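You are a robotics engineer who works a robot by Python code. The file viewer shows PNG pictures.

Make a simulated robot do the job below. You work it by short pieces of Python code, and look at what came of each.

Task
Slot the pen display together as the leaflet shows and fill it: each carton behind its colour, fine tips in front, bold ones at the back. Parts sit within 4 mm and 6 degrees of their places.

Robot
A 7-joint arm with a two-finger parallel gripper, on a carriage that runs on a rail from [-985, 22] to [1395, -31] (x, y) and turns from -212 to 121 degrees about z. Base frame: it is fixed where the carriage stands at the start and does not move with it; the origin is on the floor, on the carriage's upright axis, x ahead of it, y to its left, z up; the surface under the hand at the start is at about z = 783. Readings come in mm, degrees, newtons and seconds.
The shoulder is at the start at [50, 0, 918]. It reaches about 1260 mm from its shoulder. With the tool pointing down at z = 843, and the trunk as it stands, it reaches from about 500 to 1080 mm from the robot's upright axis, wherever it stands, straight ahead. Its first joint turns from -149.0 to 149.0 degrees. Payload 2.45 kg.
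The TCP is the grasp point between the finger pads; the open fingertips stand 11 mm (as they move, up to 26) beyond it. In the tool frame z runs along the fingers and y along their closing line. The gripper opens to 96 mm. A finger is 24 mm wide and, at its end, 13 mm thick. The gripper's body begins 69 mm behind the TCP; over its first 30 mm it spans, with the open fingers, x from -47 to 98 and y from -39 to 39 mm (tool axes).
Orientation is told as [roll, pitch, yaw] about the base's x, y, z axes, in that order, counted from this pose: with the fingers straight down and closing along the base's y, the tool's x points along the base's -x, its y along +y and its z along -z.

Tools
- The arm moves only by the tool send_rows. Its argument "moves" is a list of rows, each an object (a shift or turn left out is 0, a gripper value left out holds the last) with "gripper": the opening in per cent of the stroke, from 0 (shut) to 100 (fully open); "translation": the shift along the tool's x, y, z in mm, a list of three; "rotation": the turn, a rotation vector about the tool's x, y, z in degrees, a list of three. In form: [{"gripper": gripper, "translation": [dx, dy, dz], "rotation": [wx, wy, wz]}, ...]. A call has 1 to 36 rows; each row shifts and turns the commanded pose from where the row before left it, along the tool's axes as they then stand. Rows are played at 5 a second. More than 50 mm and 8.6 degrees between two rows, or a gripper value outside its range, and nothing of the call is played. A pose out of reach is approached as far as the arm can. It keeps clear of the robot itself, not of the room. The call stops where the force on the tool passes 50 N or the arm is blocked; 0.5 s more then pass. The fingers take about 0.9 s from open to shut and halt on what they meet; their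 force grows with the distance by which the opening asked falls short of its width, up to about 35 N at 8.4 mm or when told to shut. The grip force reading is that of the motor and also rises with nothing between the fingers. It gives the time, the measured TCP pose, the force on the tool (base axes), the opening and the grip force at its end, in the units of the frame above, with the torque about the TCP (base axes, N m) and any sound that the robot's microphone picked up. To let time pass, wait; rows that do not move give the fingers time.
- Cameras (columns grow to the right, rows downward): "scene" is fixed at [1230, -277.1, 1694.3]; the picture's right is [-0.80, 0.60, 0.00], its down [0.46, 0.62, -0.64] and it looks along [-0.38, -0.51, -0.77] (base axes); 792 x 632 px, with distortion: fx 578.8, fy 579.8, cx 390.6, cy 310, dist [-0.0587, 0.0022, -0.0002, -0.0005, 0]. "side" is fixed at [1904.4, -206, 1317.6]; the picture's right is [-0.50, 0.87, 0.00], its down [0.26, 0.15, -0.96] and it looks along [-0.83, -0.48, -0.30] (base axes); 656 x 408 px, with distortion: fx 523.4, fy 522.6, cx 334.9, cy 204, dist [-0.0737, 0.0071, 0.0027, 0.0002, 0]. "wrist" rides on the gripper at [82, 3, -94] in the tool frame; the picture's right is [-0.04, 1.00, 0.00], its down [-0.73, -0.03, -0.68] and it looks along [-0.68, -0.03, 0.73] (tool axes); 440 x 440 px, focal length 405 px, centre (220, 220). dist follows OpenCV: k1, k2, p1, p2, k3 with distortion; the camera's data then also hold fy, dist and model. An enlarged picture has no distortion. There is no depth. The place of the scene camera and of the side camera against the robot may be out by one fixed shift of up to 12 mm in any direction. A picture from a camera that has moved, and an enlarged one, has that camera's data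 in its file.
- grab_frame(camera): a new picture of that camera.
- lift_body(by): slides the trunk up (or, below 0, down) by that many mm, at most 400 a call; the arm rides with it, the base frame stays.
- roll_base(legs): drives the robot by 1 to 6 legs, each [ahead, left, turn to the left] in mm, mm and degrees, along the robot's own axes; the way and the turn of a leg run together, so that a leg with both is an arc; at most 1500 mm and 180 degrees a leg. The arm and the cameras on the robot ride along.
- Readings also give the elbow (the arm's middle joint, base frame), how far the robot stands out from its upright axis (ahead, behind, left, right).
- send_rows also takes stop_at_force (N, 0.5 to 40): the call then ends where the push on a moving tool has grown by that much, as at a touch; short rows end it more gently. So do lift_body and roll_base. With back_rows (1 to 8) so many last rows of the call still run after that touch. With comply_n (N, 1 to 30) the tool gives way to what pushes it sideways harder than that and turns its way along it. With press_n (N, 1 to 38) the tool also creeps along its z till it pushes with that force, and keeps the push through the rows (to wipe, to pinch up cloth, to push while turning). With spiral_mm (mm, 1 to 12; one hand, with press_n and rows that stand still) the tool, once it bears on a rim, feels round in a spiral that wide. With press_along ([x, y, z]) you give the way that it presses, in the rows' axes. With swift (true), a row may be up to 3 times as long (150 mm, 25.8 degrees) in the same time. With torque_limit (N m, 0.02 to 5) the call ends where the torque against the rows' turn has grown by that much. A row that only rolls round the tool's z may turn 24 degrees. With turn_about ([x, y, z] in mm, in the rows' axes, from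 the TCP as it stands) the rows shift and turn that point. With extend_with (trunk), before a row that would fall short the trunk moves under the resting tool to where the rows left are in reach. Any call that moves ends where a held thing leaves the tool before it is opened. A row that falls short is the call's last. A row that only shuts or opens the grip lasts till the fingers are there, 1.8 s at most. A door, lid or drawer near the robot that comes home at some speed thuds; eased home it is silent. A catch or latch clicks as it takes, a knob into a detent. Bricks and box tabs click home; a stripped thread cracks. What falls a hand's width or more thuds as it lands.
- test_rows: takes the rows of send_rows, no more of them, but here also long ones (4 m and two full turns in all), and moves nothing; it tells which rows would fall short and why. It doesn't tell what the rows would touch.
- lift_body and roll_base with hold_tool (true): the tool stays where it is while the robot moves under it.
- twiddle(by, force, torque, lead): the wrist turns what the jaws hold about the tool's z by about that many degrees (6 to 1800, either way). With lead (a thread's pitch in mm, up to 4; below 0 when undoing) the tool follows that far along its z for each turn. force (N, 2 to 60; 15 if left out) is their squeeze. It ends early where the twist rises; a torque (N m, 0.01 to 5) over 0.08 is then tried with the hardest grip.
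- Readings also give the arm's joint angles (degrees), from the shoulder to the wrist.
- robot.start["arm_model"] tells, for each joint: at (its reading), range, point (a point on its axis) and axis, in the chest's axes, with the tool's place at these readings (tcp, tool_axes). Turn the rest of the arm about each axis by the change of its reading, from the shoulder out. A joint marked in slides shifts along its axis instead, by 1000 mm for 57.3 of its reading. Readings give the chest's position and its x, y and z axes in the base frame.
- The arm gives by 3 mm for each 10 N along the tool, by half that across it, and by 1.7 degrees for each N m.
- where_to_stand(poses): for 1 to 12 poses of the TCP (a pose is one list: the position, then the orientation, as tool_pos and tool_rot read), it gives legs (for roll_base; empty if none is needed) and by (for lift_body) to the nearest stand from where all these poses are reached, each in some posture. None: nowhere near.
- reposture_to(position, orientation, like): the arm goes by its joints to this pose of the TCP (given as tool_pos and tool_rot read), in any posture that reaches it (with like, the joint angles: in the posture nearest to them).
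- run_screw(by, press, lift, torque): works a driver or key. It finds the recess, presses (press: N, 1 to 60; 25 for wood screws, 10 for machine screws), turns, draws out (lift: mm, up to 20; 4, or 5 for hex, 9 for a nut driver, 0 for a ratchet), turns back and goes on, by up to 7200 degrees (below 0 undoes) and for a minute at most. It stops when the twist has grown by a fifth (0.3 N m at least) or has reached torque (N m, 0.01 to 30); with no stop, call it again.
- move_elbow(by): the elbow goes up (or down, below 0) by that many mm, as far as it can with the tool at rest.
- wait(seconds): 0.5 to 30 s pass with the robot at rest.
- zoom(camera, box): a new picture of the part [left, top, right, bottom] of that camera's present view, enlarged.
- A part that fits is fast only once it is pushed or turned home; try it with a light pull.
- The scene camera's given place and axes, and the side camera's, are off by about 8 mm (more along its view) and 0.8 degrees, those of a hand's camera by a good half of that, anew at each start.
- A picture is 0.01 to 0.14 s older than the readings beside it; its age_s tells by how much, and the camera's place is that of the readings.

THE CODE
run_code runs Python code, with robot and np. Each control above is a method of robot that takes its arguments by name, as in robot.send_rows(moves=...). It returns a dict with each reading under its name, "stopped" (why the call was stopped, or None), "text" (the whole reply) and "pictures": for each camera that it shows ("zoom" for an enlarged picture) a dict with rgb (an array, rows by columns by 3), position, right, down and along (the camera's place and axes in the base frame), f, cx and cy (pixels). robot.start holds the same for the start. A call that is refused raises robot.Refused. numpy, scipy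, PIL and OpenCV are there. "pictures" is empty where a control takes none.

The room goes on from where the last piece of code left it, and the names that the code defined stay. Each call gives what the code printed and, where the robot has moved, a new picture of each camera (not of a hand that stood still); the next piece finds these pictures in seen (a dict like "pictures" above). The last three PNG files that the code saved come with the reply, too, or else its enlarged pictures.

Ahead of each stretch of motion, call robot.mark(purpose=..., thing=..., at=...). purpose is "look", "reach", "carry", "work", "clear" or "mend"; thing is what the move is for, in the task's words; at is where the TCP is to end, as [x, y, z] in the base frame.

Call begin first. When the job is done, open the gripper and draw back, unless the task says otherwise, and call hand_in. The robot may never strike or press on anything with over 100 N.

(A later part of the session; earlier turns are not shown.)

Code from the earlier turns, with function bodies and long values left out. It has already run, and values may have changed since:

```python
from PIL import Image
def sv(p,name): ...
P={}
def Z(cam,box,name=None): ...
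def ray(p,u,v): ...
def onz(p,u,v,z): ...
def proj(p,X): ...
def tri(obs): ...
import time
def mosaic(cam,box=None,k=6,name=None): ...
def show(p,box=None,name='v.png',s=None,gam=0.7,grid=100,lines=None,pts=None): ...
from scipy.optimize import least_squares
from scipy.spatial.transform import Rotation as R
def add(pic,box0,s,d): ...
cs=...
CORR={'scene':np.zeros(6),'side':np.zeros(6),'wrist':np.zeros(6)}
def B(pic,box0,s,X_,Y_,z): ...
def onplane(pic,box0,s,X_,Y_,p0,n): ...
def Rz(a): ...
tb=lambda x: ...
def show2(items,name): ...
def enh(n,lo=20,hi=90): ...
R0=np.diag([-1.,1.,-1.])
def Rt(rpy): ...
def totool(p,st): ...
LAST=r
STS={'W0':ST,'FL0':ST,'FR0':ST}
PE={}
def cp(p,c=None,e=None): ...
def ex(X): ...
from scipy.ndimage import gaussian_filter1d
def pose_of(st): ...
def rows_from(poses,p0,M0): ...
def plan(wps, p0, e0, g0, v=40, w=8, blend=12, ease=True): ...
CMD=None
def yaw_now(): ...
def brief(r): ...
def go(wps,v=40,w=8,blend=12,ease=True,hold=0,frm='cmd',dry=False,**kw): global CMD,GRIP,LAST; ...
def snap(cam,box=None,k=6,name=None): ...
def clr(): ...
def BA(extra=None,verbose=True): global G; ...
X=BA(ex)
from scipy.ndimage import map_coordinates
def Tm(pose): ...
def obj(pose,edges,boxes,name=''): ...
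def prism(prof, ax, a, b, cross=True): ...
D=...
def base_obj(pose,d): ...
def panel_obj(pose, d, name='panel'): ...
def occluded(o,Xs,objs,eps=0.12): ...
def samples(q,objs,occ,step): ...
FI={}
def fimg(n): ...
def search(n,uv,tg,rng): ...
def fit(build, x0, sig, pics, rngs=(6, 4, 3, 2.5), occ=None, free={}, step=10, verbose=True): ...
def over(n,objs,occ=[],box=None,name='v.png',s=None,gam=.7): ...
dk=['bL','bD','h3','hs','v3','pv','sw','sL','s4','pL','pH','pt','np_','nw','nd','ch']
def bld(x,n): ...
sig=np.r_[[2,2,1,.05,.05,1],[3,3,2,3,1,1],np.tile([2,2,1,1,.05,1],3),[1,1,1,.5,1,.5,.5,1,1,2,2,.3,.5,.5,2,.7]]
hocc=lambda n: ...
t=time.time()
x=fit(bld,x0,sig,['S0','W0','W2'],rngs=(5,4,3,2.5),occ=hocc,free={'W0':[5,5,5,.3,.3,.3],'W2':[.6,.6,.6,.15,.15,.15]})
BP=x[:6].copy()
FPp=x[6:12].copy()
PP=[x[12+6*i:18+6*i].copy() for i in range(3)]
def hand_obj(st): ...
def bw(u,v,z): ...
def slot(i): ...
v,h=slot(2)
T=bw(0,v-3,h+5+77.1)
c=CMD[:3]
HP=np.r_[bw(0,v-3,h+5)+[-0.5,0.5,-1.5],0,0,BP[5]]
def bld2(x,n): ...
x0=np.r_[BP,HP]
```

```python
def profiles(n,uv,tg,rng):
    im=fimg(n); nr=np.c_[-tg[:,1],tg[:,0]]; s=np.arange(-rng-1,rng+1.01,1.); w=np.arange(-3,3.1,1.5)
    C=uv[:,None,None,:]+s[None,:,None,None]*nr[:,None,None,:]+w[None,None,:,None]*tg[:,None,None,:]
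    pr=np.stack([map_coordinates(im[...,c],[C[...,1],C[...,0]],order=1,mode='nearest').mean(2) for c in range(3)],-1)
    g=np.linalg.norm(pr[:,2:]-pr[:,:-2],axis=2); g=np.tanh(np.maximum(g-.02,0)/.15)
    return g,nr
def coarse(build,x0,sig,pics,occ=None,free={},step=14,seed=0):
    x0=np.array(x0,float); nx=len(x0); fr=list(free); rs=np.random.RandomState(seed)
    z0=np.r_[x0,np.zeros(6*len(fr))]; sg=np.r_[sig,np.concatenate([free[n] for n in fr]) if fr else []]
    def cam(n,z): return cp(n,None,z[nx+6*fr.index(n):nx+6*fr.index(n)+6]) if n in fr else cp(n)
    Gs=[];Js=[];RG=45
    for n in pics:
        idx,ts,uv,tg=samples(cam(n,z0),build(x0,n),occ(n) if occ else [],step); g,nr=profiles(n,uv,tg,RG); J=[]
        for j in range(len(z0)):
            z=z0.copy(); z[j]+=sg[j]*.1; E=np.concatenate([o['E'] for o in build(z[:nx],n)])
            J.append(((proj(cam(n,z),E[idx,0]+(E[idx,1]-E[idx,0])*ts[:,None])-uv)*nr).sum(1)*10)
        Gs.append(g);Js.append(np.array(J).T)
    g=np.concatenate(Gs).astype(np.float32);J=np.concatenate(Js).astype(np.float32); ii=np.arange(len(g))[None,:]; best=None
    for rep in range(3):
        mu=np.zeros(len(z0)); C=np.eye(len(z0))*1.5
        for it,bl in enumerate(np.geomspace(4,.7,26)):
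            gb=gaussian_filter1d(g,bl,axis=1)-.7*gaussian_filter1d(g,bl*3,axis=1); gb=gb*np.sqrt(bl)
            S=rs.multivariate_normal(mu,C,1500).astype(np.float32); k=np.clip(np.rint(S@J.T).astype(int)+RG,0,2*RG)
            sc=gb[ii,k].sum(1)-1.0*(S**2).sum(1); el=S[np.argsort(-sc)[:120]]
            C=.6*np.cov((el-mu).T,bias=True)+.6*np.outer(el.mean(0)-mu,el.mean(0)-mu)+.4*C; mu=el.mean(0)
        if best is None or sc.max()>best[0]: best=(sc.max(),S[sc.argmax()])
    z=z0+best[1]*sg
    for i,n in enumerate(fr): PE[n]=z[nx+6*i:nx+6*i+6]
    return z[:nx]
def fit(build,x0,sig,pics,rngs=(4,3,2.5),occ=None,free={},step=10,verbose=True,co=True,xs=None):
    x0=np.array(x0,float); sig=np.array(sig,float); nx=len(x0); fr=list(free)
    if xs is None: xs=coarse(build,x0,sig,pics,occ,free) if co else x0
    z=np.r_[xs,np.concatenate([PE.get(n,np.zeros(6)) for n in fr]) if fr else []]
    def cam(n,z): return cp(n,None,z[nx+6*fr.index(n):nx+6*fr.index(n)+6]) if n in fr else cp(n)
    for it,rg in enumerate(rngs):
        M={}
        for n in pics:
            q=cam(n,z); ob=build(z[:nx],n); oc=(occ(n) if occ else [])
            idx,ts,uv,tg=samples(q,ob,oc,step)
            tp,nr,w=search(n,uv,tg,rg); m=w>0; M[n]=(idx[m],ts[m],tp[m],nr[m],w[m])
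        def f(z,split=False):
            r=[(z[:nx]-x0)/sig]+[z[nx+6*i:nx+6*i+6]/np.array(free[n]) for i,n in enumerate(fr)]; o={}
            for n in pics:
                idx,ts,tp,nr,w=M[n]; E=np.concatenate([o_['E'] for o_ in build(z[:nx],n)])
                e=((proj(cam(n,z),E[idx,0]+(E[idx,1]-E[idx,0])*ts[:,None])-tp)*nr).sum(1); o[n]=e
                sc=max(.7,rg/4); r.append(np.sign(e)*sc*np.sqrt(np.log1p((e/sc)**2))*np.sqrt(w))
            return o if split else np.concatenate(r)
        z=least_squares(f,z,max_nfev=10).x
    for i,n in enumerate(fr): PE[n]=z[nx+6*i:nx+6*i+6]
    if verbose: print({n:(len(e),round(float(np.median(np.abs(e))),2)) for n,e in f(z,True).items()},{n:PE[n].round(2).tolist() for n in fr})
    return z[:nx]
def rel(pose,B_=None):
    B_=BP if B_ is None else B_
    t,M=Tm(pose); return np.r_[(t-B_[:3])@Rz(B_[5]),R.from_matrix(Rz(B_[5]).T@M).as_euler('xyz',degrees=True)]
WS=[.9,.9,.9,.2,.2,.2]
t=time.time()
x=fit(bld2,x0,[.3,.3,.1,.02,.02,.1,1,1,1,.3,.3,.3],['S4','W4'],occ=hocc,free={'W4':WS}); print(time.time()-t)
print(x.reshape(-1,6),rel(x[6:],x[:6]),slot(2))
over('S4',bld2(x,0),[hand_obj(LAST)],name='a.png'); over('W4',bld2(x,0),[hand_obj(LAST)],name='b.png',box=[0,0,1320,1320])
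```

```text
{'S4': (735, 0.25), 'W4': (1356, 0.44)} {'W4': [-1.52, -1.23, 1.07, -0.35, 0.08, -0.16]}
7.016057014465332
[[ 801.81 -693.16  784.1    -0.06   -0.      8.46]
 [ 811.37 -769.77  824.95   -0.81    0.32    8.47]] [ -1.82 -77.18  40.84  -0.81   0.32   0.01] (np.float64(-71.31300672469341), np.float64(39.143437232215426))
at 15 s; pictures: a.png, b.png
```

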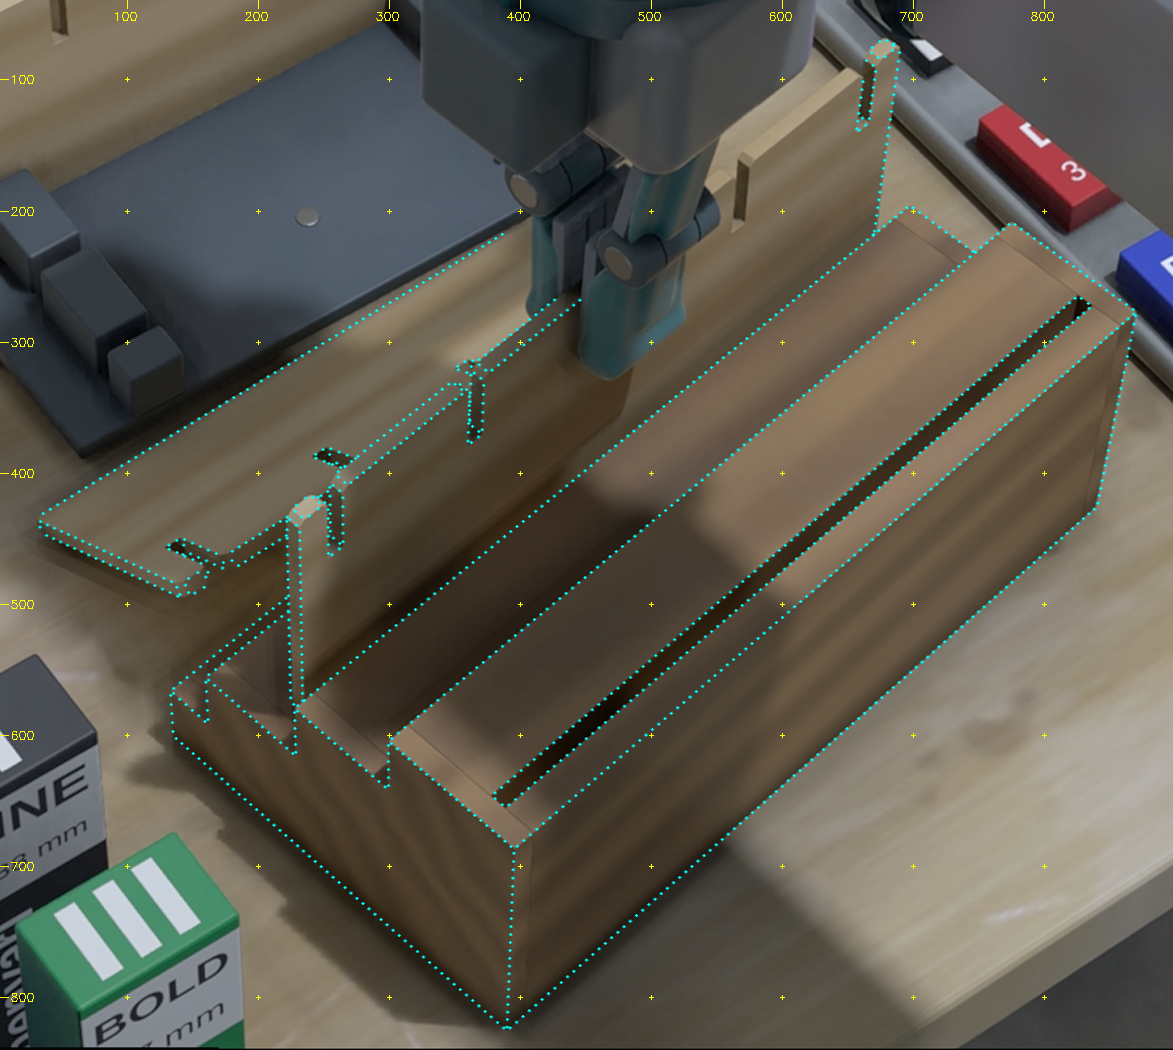

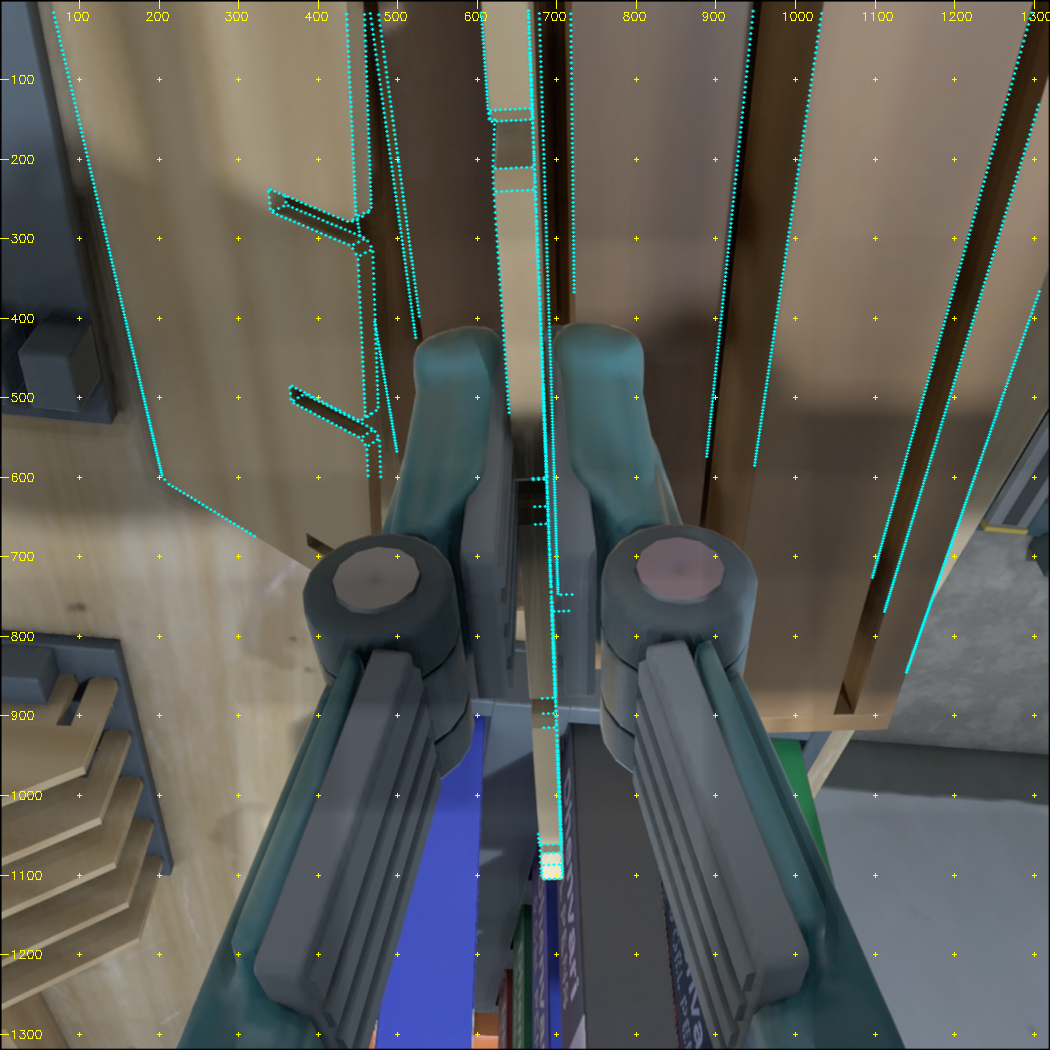

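```python
MT=[totool(P[n],STS[n]) for n in ['W0','W1','W2','W3','W4']]
mp=np.mean([m['position'] for m in MT],0); mA=np.mean([np.stack([m['right'],m['down'],m['along']],1) for m in MT],0); U,_,Vt=np.linalg.svd(mA); mA=U@Vt
mq=cp(dict(cam='wrist',position=mp,right=mA[:,0],down=mA[:,1],along=mA[:,2])); mp_=mq['position']; mA_=np.stack([mq['right'],mq['down'],mq['along']],1)
print(mp,mp_)
def tcp_from(n):
    q=cp(n); A=np.stack([q['right'],q['down'],q['along']],1); M=A@mA_.T; return q['position']-M@mp_,M
def rpy(M): return R.from_matrix(M@R0).as_euler('xyz',degrees=True)
def hand_obj(st,n=None):
    g=st['finger_gap']/2; t,M=pose_of(st)
    if n and P[n]['cam']=='wrist':
        t,M=tcp_from(n); bx=[]
        for s in(1,-1):
            for a,b in [([-12.5,g+.3,-20],[12.5,g+14,26.5]),([-14.5,g+3,-33],[14.5,g+22.5,-15]),([-12,g+3,-50],[12,max(g+20,26),-30]),([-11,7,-72],[11,max(g+14,27),-50])]:
                bx.append(([a[0],min(s*a[1],s*b[1]),a[2]],[b[0],max(s*a[1],s*b[1]),b[2]]))
    else: bx=[([-49,-28,-400],[30,28,-66]),([-28,-41,-400],[28,41,-66]),([-14,g-.2,-36],[14,g+15,28]),([-14,-g-15,-36],[14,-g+.2,28]),([-16,g+1,-75],[16,g+25,-12]),([-16,-g-25,-75],[16,-g-1,-12])]
    return dict(E=np.zeros((0,2,3)),boxes=[(t,M,np.array(a,float),np.array(b,float)) for a,b in bx],name='hand')
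def carton_obj(pose,d,name='carton',pad=0): # origin: middle of top
    a,b,h=d['cw']/2+pad,d['cd']/2+pad,d['cH']
    return obj(pose,prism([(-a,0),(a,0),(a,-h),(-a,-h)],1,-b,b),[([-a,-b,-h],[a,b,pad])],name)
CP={k:np.r_[X[k],0,0,-1.3] for k in cs}
STATIC={k:carton_obj(CP[k],D,k,1.) for k in cs}
hocc=lambda n:([hand_obj(STS[n],n)] if n in STS and n!='W0' else [])+list(STATIC.values())
x=fit(bld2,x0,[.3,.3,.1,.02,.02,.1,1,1,1,.3,.3,.3],['S4','W4','D4'],occ=hocc,free={'W4':WS,'D4':[.5,.5,.5,.02,.02,.02]})
print(x.reshape(-1,6),rel(x[6:],x[:6]),slot(2)); t_,M_=tcp_from('W4'); print(t_,rpy(M_),CMD)
over('D4',bld2(x,0),hocc('D4'),name='a.png'); over('W4',bld2(x,0),hocc('W4'),name='b.png',box=[0,0,1320,1320])
```

```text
[ 82.48   3.37 -93.43] [ 79.54   2.56 -90.11]
{'S4': (736, 0.24), 'W4': (1487, 0.5), 'D4': (219, 0.3)} {'W4': [-1.61, -1.18, 1.09, -0.35, 0.09, -0.12], 'D4': [-0.19, 0.05, 0.43, -0.01, 0.0, 0.01]}
[[ 801.76 -693.17  784.08   -0.06    0.      8.47]
 [ 811.53 -768.84  824.84   -0.13    0.2     8.51]] [ -1.48 -76.28  40.77  -0.13   0.2    0.04] (np.float64(-71.31300672469341), np.float64(39.143437232215426))
[ 811.67 -767.98  903.05] [-0.09  0.01  8.6 ] [ 812.58 -766.74  905.13    0.      0.      8.46]
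at 15 s; pictures: a.png, b.png
```

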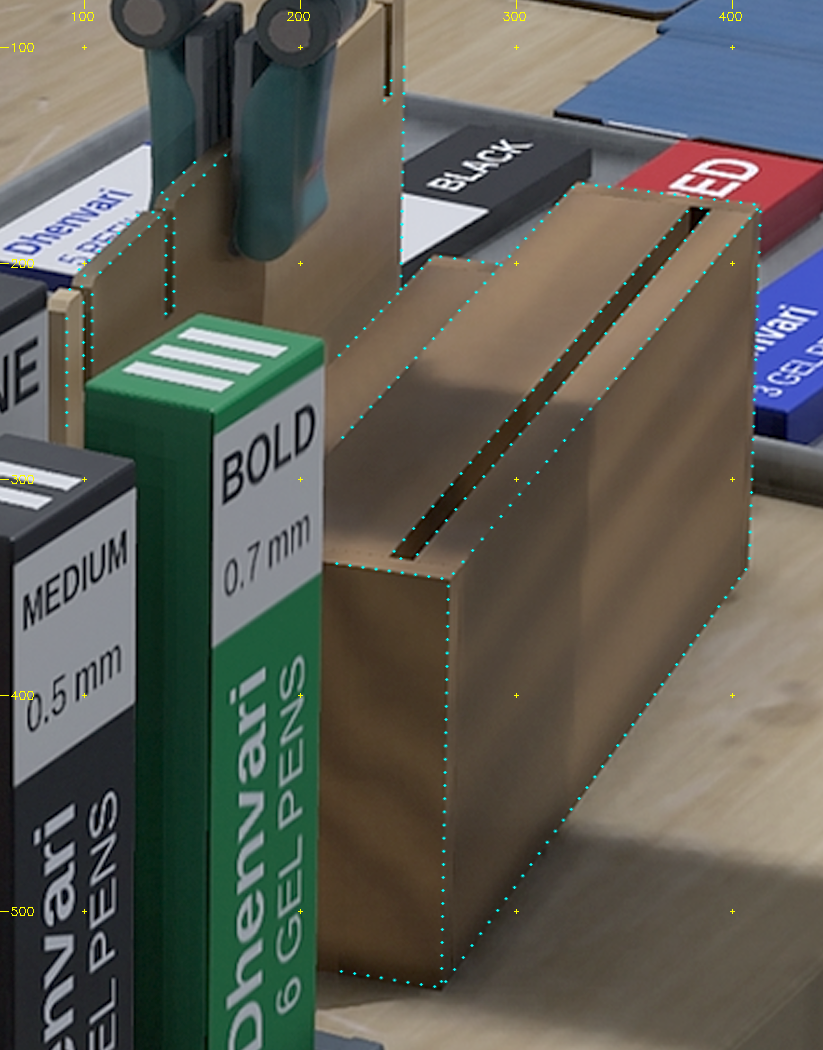

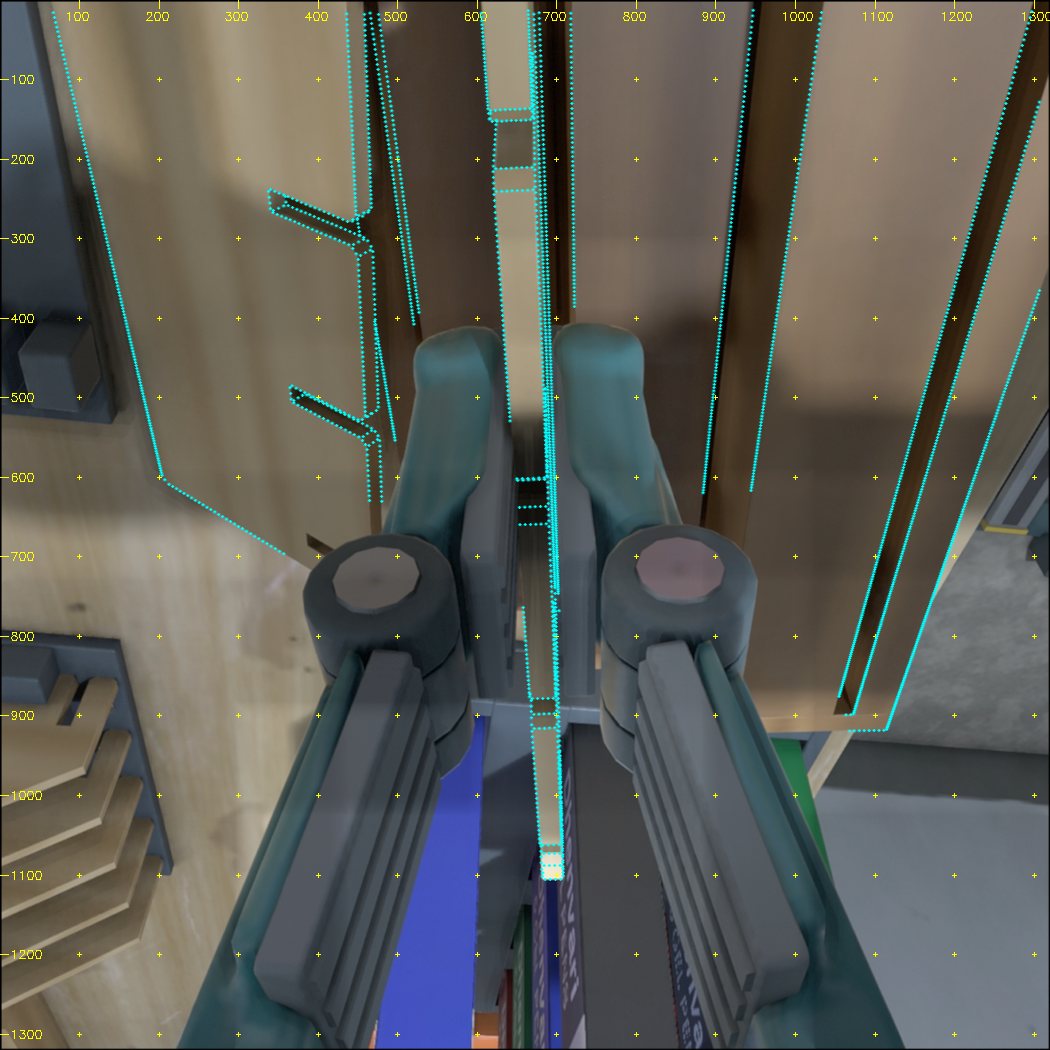

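```python
BP=x[:6].copy(); BP[3:5]=0; HP=x[6:].copy()
def nudge(du,dv,dz,dr=(0,0,0),**kw):
    global HP
    d=Rz(BP[5])@[du,dv,dz]; e=CMD[3:6]+np.array(dr,float); HP=HP+np.r_[d,0,0,dr[2]]
    return go([(CMD[:3]+d,e,None)],**kw)
nudge(1.5,5.1,0,v=3,hold=1)
cnt=[4]
def look(scene=[340,270,500,420],side=[330,185,439,290]):
    cnt[0]+=1; i=cnt[0]; snap('wrist',None,3,'W%d'%i); ns=['W%d'%i]
    if scene: snap('scene',scene,6,'S%d'%i); ns.append('S%d'%i)
    if side: snap('side',side,6,'D%d'%i); ns.append('D%d'%i)
    for k in list(FI): del FI[k]
    return ns
def meas(ns,bld_,hp,bs=.3,hs=1.,rs=.3):
    x=fit(bld_,np.r_[BP,hp],[bs,bs,.1,.02,.02,bs/3,hs,hs,hs,rs,rs,rs],ns,occ=hocc,free={n:(WS if n[0]=='W' else [.5,.5,.5,.02,.02,.02]) for n in ns if n[0]!='S'})
    t_,M_=tcp_from(ns[0]); print('base',x[:6],'rel',rel(x[6:],x[:6]),'tcp',t_,rpy(M_),'cmd',CMD); return x
ns=look(); x=meas(ns,bld2,HP)
```

```text
{'clock': 15.9, 'tool_pos': [812.7, -761.3, 904.3], 'tool_rot': [0.0, 0.3, 8.5], 'force': [-0.6, 0.1, -0.2], 'wrist_torque': [0.02, 0.02, 0.02], 'finger_gap': 3.9, 'finger_force': 32.7, 'joint angles': [85.4, 90.4, 8.7, 7.7, -0.3, -90.4, -93.7], 'stopped': None}
err [-0.61  0.18 -0.83]
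{'W5': (1360, 0.45), 'S5': (723, 0.26), 'D5': (221, 0.3)} {'W5': [-2.22, -0.03, 0.86, -0.25, 0.06, -0.25], 'D5': [-0.21, 0.02, 0.46, -0.01, 0.01, 0.01]}
base [ 801.81 -693.13  784.15   -0.03    0.01    8.45] rel [  0.46 -70.86  42.01  -0.15   0.16   0.06] tcp [ 812.74 -762.26  904.4 ] [-0.14  0.01  8.61] cmd [ 813.31 -761.48  905.13    0.      0.      8.46]
at 16 s; pictures: scene, wrist, side, 177_zoom.png, 178_zoom.png, 179_zoom.png
```

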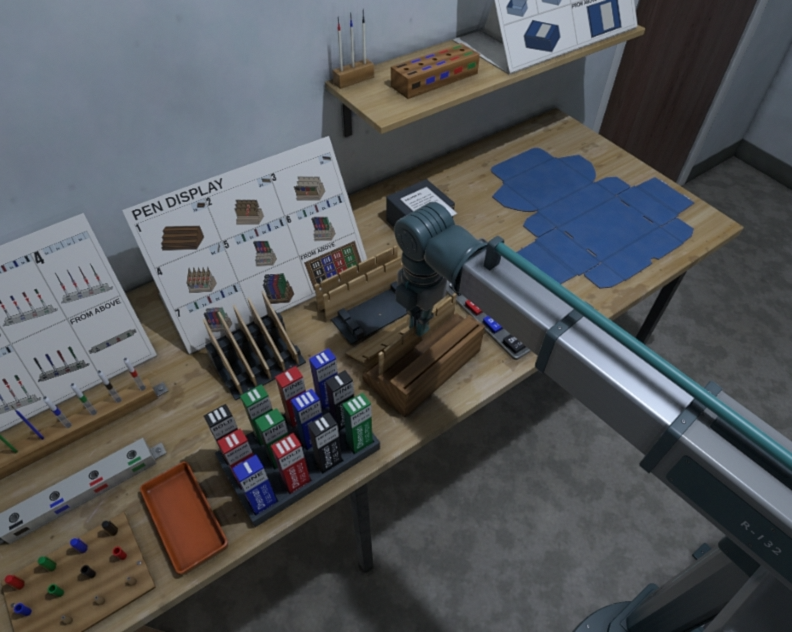

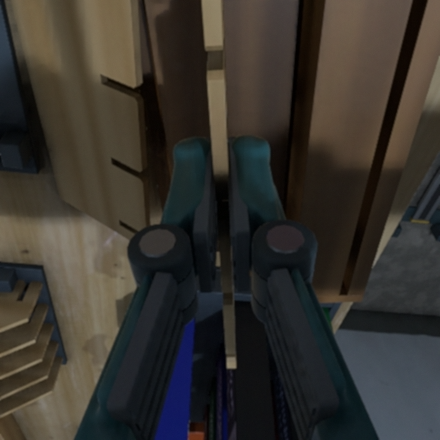

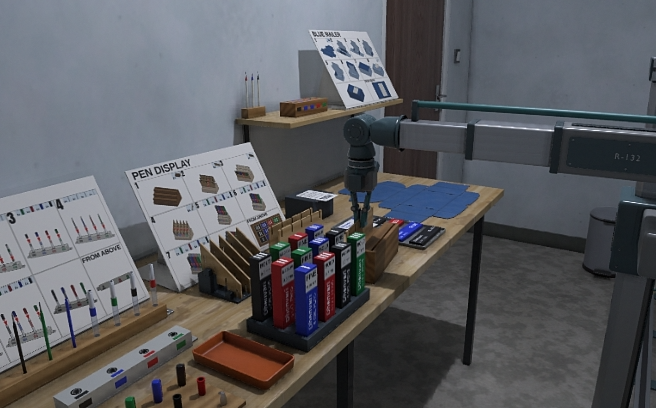

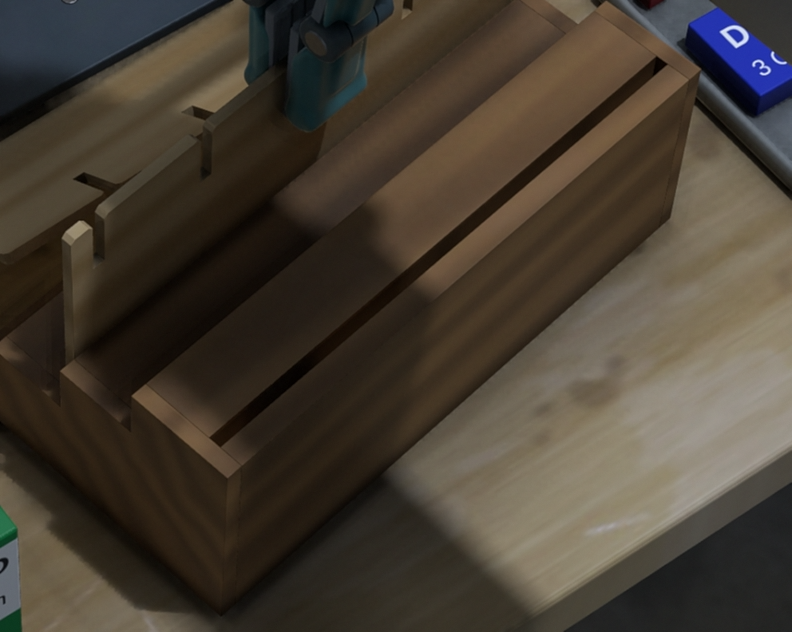

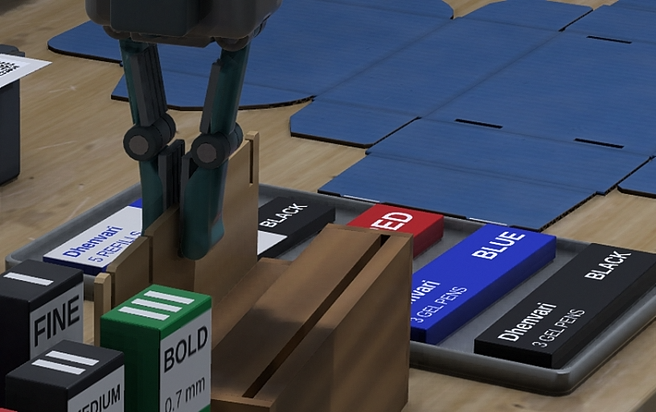

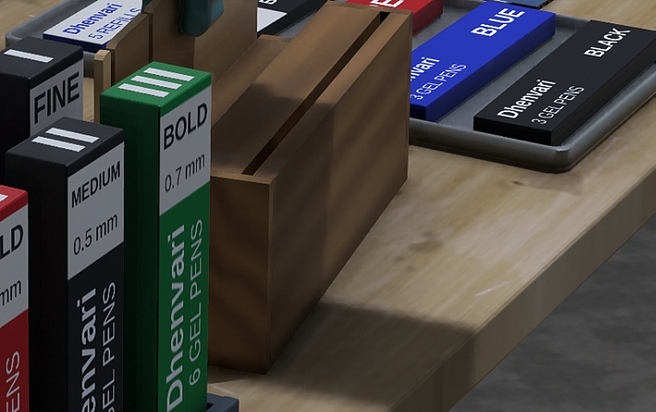

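```python
HP=x[6:].copy(); C0=CMD.copy()
def dummy(): Image.new('RGB',(8,8)).save('_d.png')
d=Rz(BP[5])@[-0.3,-0.1,0]
r=go([(CMD[:3]+d+[0,0,-2],None,None),(CMD[:3]+d+[0,0,-24],None,None)],v=2.5,blend=0,ease=False,stop_at_force=5); print(r['text'])
```

```text
{'clock': 18.6, 'tool_pos': [811.6, -759.8, 886.9], 'tool_rot': [0.0, 0.0, 8.5], 'force': [-1.0, -0.4, 1.3], 'wrist_torque': [-0.01, -0.02, 0.0], 'finger_gap': 3.9, 'finger_force': 32.6, 'joint angles': [85.5, 88.9, 8.7, 7.7, -0.1, -88.9, -93.8], 'stopped': "stopped in row 10: the force on the tool changed by as much as was asked; the commanded pose now lies on the row's line, as far along as the tool got"}
err [-1.43  1.82  5.77]
clock: 18.6
tool_pos: [811.6, -759.8, 886.9]
tool_rot: [0.0, 0.0, 8.5]
force: [-1.0, -0.4, 1.3]
wrist_torque: [-0.01, -0.02, 0.0]
finger_gap: 3.9
finger_force: 32.6
joint angles: [85.5, 88.9, 8.7, 7.7, -0.1, -88.9, -93.8]
elbow: [799.8, -661.5, 1104.8]
joints allow a turn about the tool's z of: [260.0, -70.0]
trunk travel left (down, up): [-621.0, 89.0]
robot x, y, heading: [703.5, -14.9, 0.2]
stands out: [906.0, 1899.0, 255.0, 785.0]
chest position: [701.6, -15.9, 1115.7]
chest axes: [[1.0, 0.003, 0.0], [-0.003, 1.0, 0.0], [0.0, 0.0, 1.0]]
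stopped in row 10: the force on the tool changed by as much as was asked; the commanded pose now lies on the row's line, as far along as the tool got
at 19 s; pictures: scene, wrist, side
```

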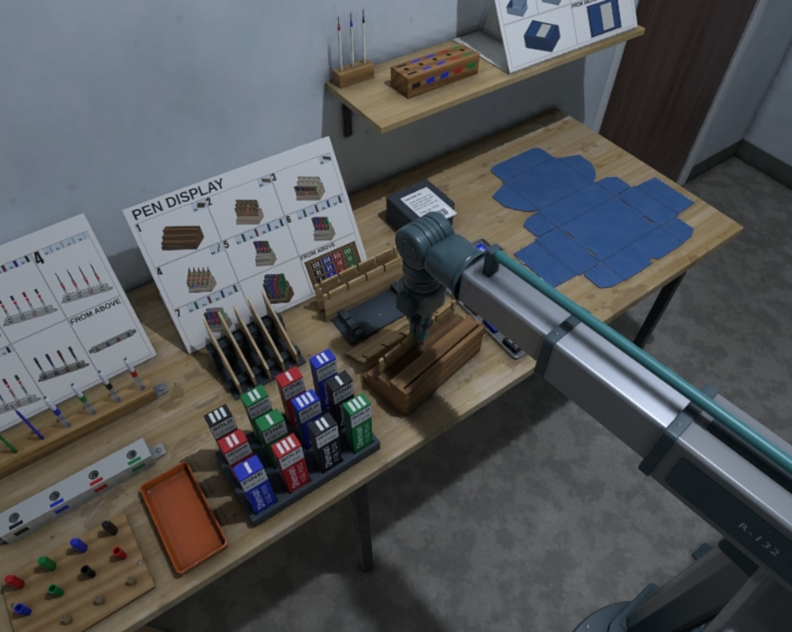

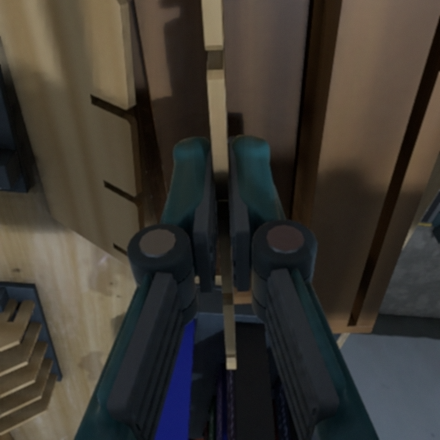

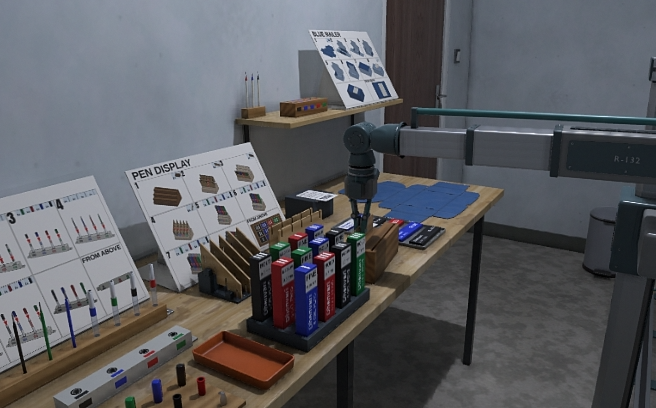

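```python
HP[2]-=17.7
ns=look(); x=meas(ns,bld2,HP); over(ns[1],bld2(x,0),hocc(ns[1]),name='a.png',s=0.9)
```

```text
{'W6': (1290, 0.57), 'S6': (709, 0.26), 'D6': (183, 0.29)} {'W6': [-2.87, 0.18, -0.5, -0.29, 0.02, -0.16], 'D6': [-0.27, -0.07, 0.16, -0.01, 0.01, 0.01]}
base [ 801.85 -693.05  784.28   -0.03   -0.01    8.47] rel [  0.3  -70.74  23.61  -0.09   0.05   0.07] tcp [ 811.97 -762.29  885.5 ] [-0.2  -0.24  8.63] cmd None
at 19 s; pictures: a.png
```

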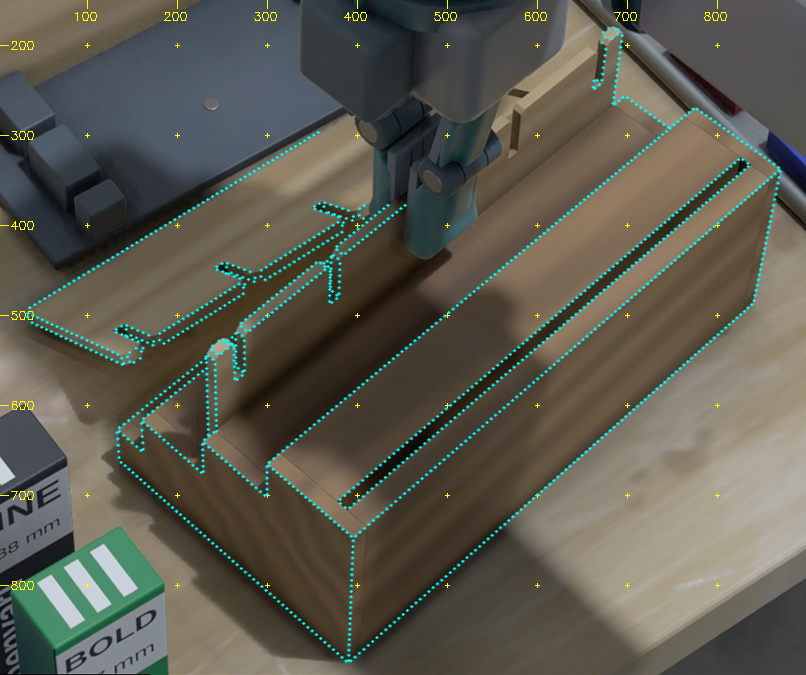

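```python
BP=x[:6].copy(); BP[3:5]=0
def seat(i): v,h=slot(i); return np.r_[bw(0.2,v+.45,h-15.5),0,0,BP[5]]
STATIC['pan2']=panel_obj(seat(2),D)
def resync(line,dz=0.5):
    global CMD
    CMD=np.r_[line[:2],LAST['tool_pos'][2]+dz,line[3:6]]
resync(np.r_[C0[:3]+d,C0[3:]],0)
def grip(g,hold=0): return go([(CMD[:3],None,g)],hold=hold)
robot.mark(purpose='clear',thing='first plain panel',at=[813,-762,925])
grip(16)
def fetch_panel(i,name):
    p=PP[i]; T=np.array([p[0]+.2,p[1]+.6,868.5]); c=CMD[:3].copy()
    robot.mark(purpose='reach',thing=name,at=T.round(1).tolist())
    go([(c+[0,0,42],None,16),([T[0],T[1]+10,max(c[2]+44,925)],p[5],16),([T[0],T[1],905],p[5],16),(T,p[5],15)],v=32,blend=7)
    grip(0,1)
fetch_panel(1,'second plain panel')
```

```text
{'clock': 19.4, 'tool_pos': [812.6, -761.2, 885.9], 'tool_rot': [0.1, 0.0, 8.5], 'force': [0.2, 0.4, -0.1], 'wrist_torque': [0.01, 0.02, 0.02], 'finger_gap': 14.8, 'finger_force': 0.2, 'joint angles': [85.5, 88.9, 8.8, 7.7, -0.1, -88.9, -93.8], 'stopped': None}
err [-0.43  0.42 -1.  ]
{'clock': 22.1, 'tool_pos': [802.9, -944.2, 866.4], 'tool_rot': [-0.2, -0.1, -1.3], 'force': [-0.3, -0.6, 0.5], 'wrist_torque': [0.01, 0.01, 0.01], 'finger_gap': 14.8, 'finger_force': 0.1, 'joint angles': [87.1, 88.0, 13.9, 13.0, 0.1, -87.7, -85.7], 'stopped': None}
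err [-1.44  0.36 -2.1 ]
{'clock': 23.0, 'tool_pos': [802.8, -944.1, 866.3], 'tool_rot': [-0.2, -0.1, -1.3], 'force': [0.4, 0.4, 0.3], 'wrist_torque': [-0.01, -0.02, -0.02], 'finger_gap': 4.0, 'finger_force': 32.7, 'joint angles': [87.1, 88.0, 13.9, 13.0, 0.1, -87.8, -85.7], 'stopped': None}
err [-1.54  0.46 -2.2 ]
at 23 s; pictures: scene, wrist, side
```

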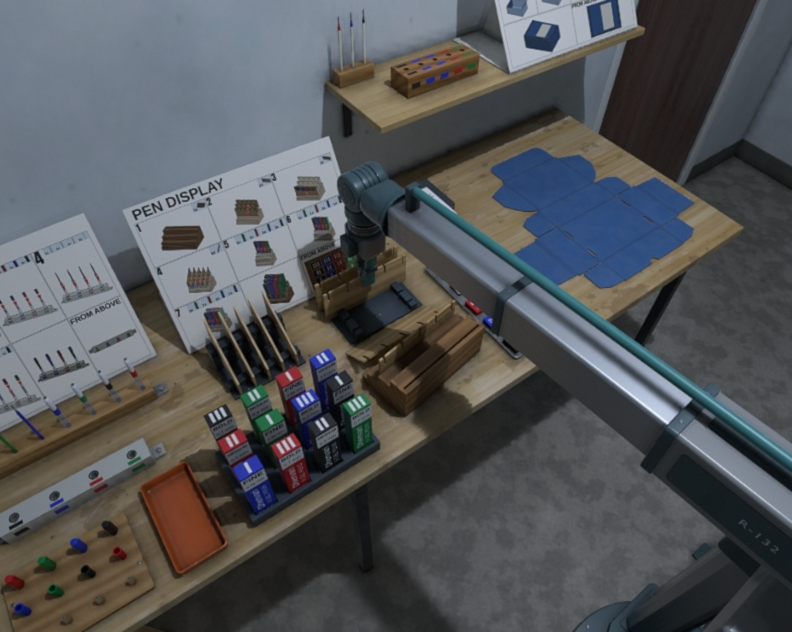

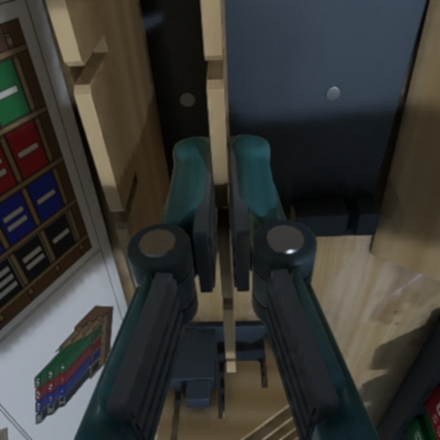

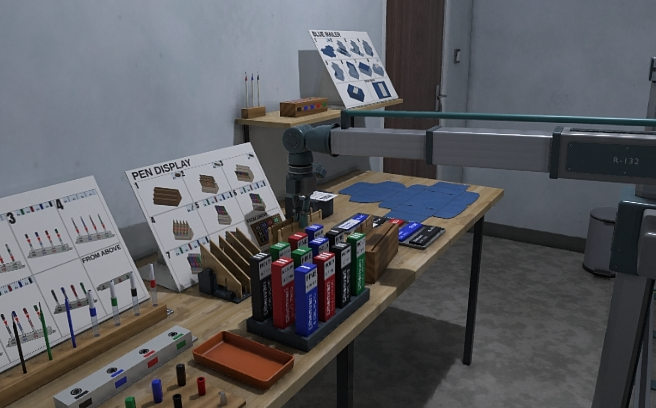

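```python
def toolcam(n):
    # the picture in the tool frame (turned so that z is up, as at yaw 0)
    q=dict(P[n]); A=R0@mA_; q.update(position=R0@mp_,right=A[:,0],down=A[:,1],along=A[:,2],cam='tool'); P['T']=q; FI.pop('T',None); CORR['tool']=np.zeros(6)
    g=STS[n]['finger_gap']; ob=hand_obj(STS[n],n); ob['boxes']=[(np.zeros(3),R0,a,b) for _,_,a,b in ob['boxes']]; return ob
def inhand(n,fn,guess,sig=[2,.5,1.5,.2,.4,.3],name=None):
    ob=toolcam(n); b=lambda x,n_:[fn(x,D)]
    x=fit(b,guess,sig,['T'],occ=lambda n_:[ob],step=6)
    if name: over('T',b(x,0),[ob],name=name,box=[300,0,1020,1320],s=.7)
    return x
IH0=inhand('W5',panel_obj,[0,-.5,-78,0,0,0]); print(IH0)
ns=look(None,None); IH=inhand(ns[0],panel_obj,[1,-.5,-77,0,0,0]); print(IH)
def place_pose(target,IH,off=np.array([-.8,-1.0,-1.7])):
    # command that brings the held thing's origin to target (x,y,z,yaw)
    return np.array(target[:3])-Rz(target[5])@IH[:3]-off
def carry_panel(i,name,zc):
    global HP
    v,h=slot(i); HP=np.r_[bw(0,v-1.2,h+5.5),0,0,BP[5]]; T=place_pose(HP,IH); c=CMD[:3].copy(); print(T)
    robot.mark(purpose='carry',thing=name,at=(T-[0,0,21]).round(1).tolist())
    go([(c+[0,0,30],None,0),([c[0],c[1]+40,zc-10],0.,0),([T[0],T[1]-70,zc],BP[5]-2,0),([T[0],T[1]-4,zc],BP[5],0),([T[0],T[1]-1.5,T[2]+22],BP[5],0),(T,BP[5],0)],v=32,blend=5,hold=1)
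carry_panel(3,'second plain panel',978)
def bld3(x,n): return [base_obj(x[:6],D),panel_obj(x[6:12],D),panel_obj(FPp,D)]
ns=look(); x=meas(ns,bld3,HP); print(slot(3)); over(ns[0],bld3(x,0),hocc(ns[0]),name='a.png',box=[0,0,1320,1320],s=.7)
```

```text
{'T': (754, 0.61)} {}
[ -0.17  -0.94 -78.28  -0.22   0.15  -0.06]
{'T': (778, 0.44)} {}
[  1.62  -1.96 -77.27  -0.8    0.14  -0.15]
[ 806.98 -732.1   927.58]
{'clock': 25.9, 'tool_pos': [806.3, -732.2, 926.0], 'tool_rot': [0.1, 0.3, 8.6], 'force': [0.2, -1.1, -0.3], 'wrist_torque': [0.0, 0.03, -0.01], 'finger_gap': 4.0, 'finger_force': 32.6, 'joint angles': [85.7, 92.1, 7.9, 7.0, -0.2, -92.2, -94.2], 'stopped': None}
err [-0.68 -0.1  -1.58]
{'W8': (1194, 0.41), 'S8': (743, 0.35), 'D8': (214, 0.3)} {'W8': [-2.2, -1.5, 1.38, -0.25, 0.01, -0.15], 'D8': [-0.15, 0.01, 0.33, -0.0, 0.0, 0.01]}
base [ 801.9  -692.93  784.34   -0.      0.01    8.45] rel [ -0.23 -42.93  64.33  -0.79   0.35   0.15] tcp [ 806.61 -733.8   925.54] [-0.08 -0.01  8.76] cmd [ 806.98 -732.1   927.58    0.      0.      8.47]
(np.float64(-41.015062466000174), np.float64(58.82681588700184))
at 26 s; pictures: scene, wrist, side, a.png
```

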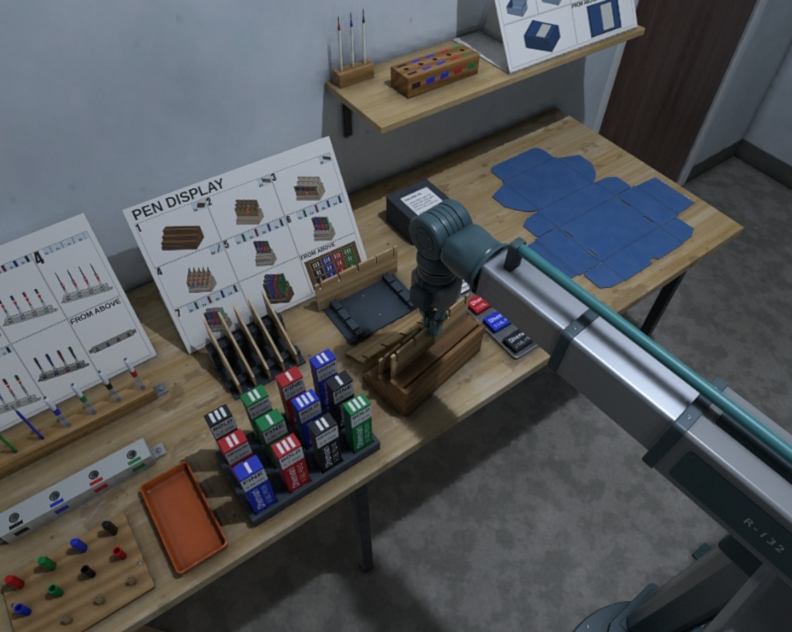

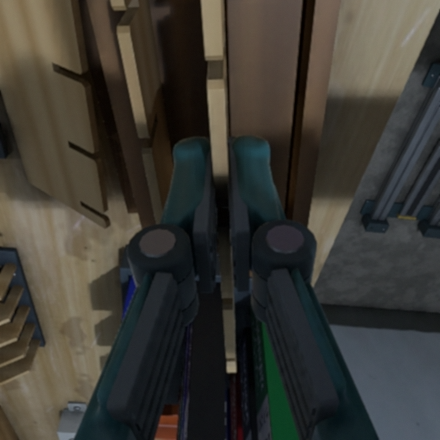

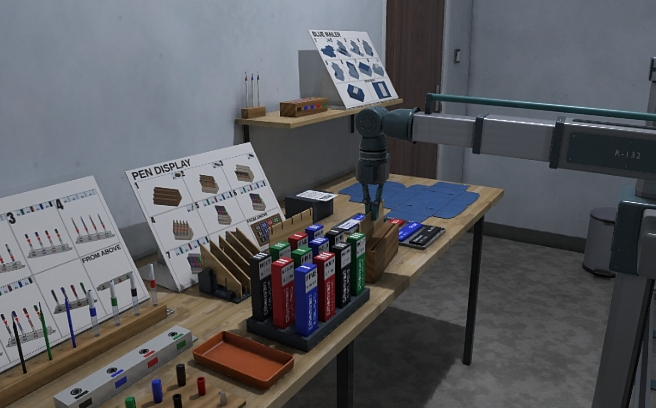

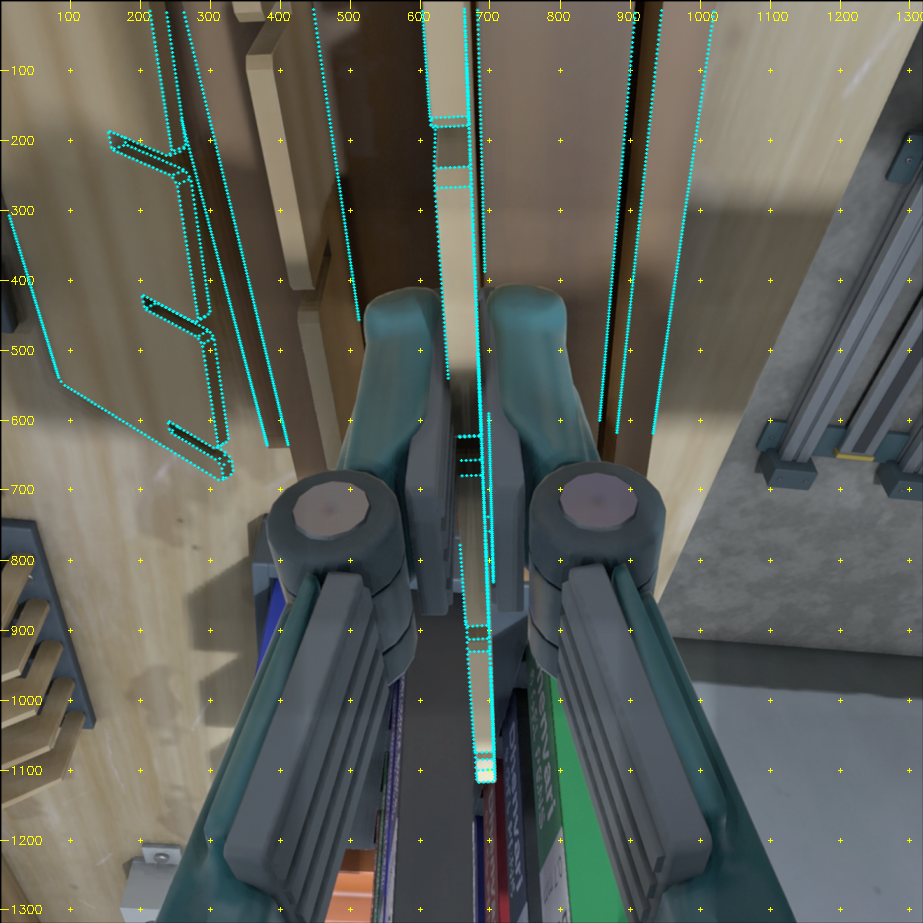

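```python
def top_only(ob,pose,zmin):
    t,M=Tm(pose); z=((ob['E']-t)@M)[...,2]; ob['E']=ob['E'][z.min(1)>zmin]; return ob
def panel_top(pose,d): return top_only(panel_obj(pose,d),pose,70)
EXTRA=lambda:[panel_obj(FPp,D)]
def bld3(x,n): return [base_obj(x[:6],D),(panel_top if str(n)[0]=='W' else panel_obj)(x[6:12],D)]+EXTRA()
def meas(ns,bld_,hp,bs=.3,hs=1.,rs=(.12,.3,.3)):
    x=fit(bld_,np.r_[BP,hp],[bs,bs,.1,.02,.02,bs/3,hs,hs,hs,*rs],ns,occ=hocc,free={n:([1.5,1.5,1.5,.25,.25,.25] if n[0]=='W' else [.5,.5,.5,.02,.02,.02]) for n in ns if n[0]!='S'})
    t_,M_=tcp_from(ns[0]); print('base',x[:6],'rel',rel(x[6:],x[:6]),'tcp',t_,rpy(M_),'cmd',CMD); return x
x=meas(ns,bld3,HP); IH=inhand(ns[0],panel_top,[1,-.5,-77,0,0,0],[2,.5,1.5,.02,.4,.3]); print(IH)
show(ns[0],[560,0,780,420],'a.png',s=2.2,gam=.5)
```

```text
{'W8': (963, 0.41), 'S8': (741, 0.3), 'D8': (216, 0.3)} {'W8': [-2.28, -1.54, 1.43, -0.26, 0.03, -0.14], 'D8': [-0.21, 0.03, 0.33, -0.0, 0.01, 0.02]}
base [ 801.87 -692.97  784.28   -0.      0.      8.45] rel [  0.07 -41.94  64.2   -0.04   0.23   0.16] tcp [ 806.64 -733.85  925.49] [-0.07 -0.02  8.77] cmd [ 806.98 -732.1   927.58    0.      0.      8.47]
{'T': (374, 0.3)} {}
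[  1.44  -0.75 -77.1    0.     0.21  -0.15]
at 26 s; pictures: a.png
```

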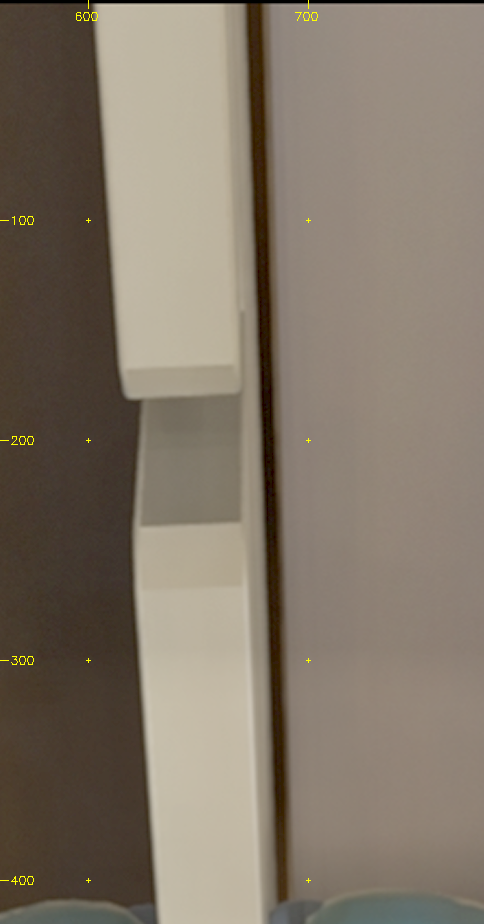

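```python
def insert(du,dv,dyaw,depth,first=1.5,F=5,v=2.5,dr=(0,0)):
    global LINE
    d=Rz(BP[5])@[du,dv,0]; e=CMD[3:6]+[dr[0],dr[1],dyaw]; LINE=np.r_[CMD[:3]+d,e]; z0=LAST['tool_pos'][2]
    r=go([(CMD[:3]+d+[0,0,-first*.5],e,None),(CMD[:3]+d+[0,0,-first],e,None),(CMD[:3]+d+[0,0,-depth],e,None)],v=v,blend=0,ease=False,stop_at_force=F)
    print('went down',z0-r['tool_pos'][2])
    if r['stopped']: resync(LINE,.8)
    return r
HP=x[6:].copy()
insert(.1,1.25,-.1,25);
```

```text
{'clock': 28.9, 'tool_pos': [805.1, -730.4, 905.0], 'tool_rot': [-0.2, 0.0, 8.5], 'force': [-0.1, -0.9, 0.8], 'wrist_torque': [-0.01, -0.01, -0.03], 'finger_gap': 4.0, 'finger_force': 33.5, 'joint angles': [85.9, 90.4, 7.8, 6.9, 0.1, -90.2, -94.3], 'stopped': "stopped in row 11: the force on the tool changed by as much as was asked; the commanded pose now lies on the row's line, as far along as the tool got"}
err [-1.8   0.45  2.42]
went down 21.0
at 29 s; pictures: scene, wrist, side
```

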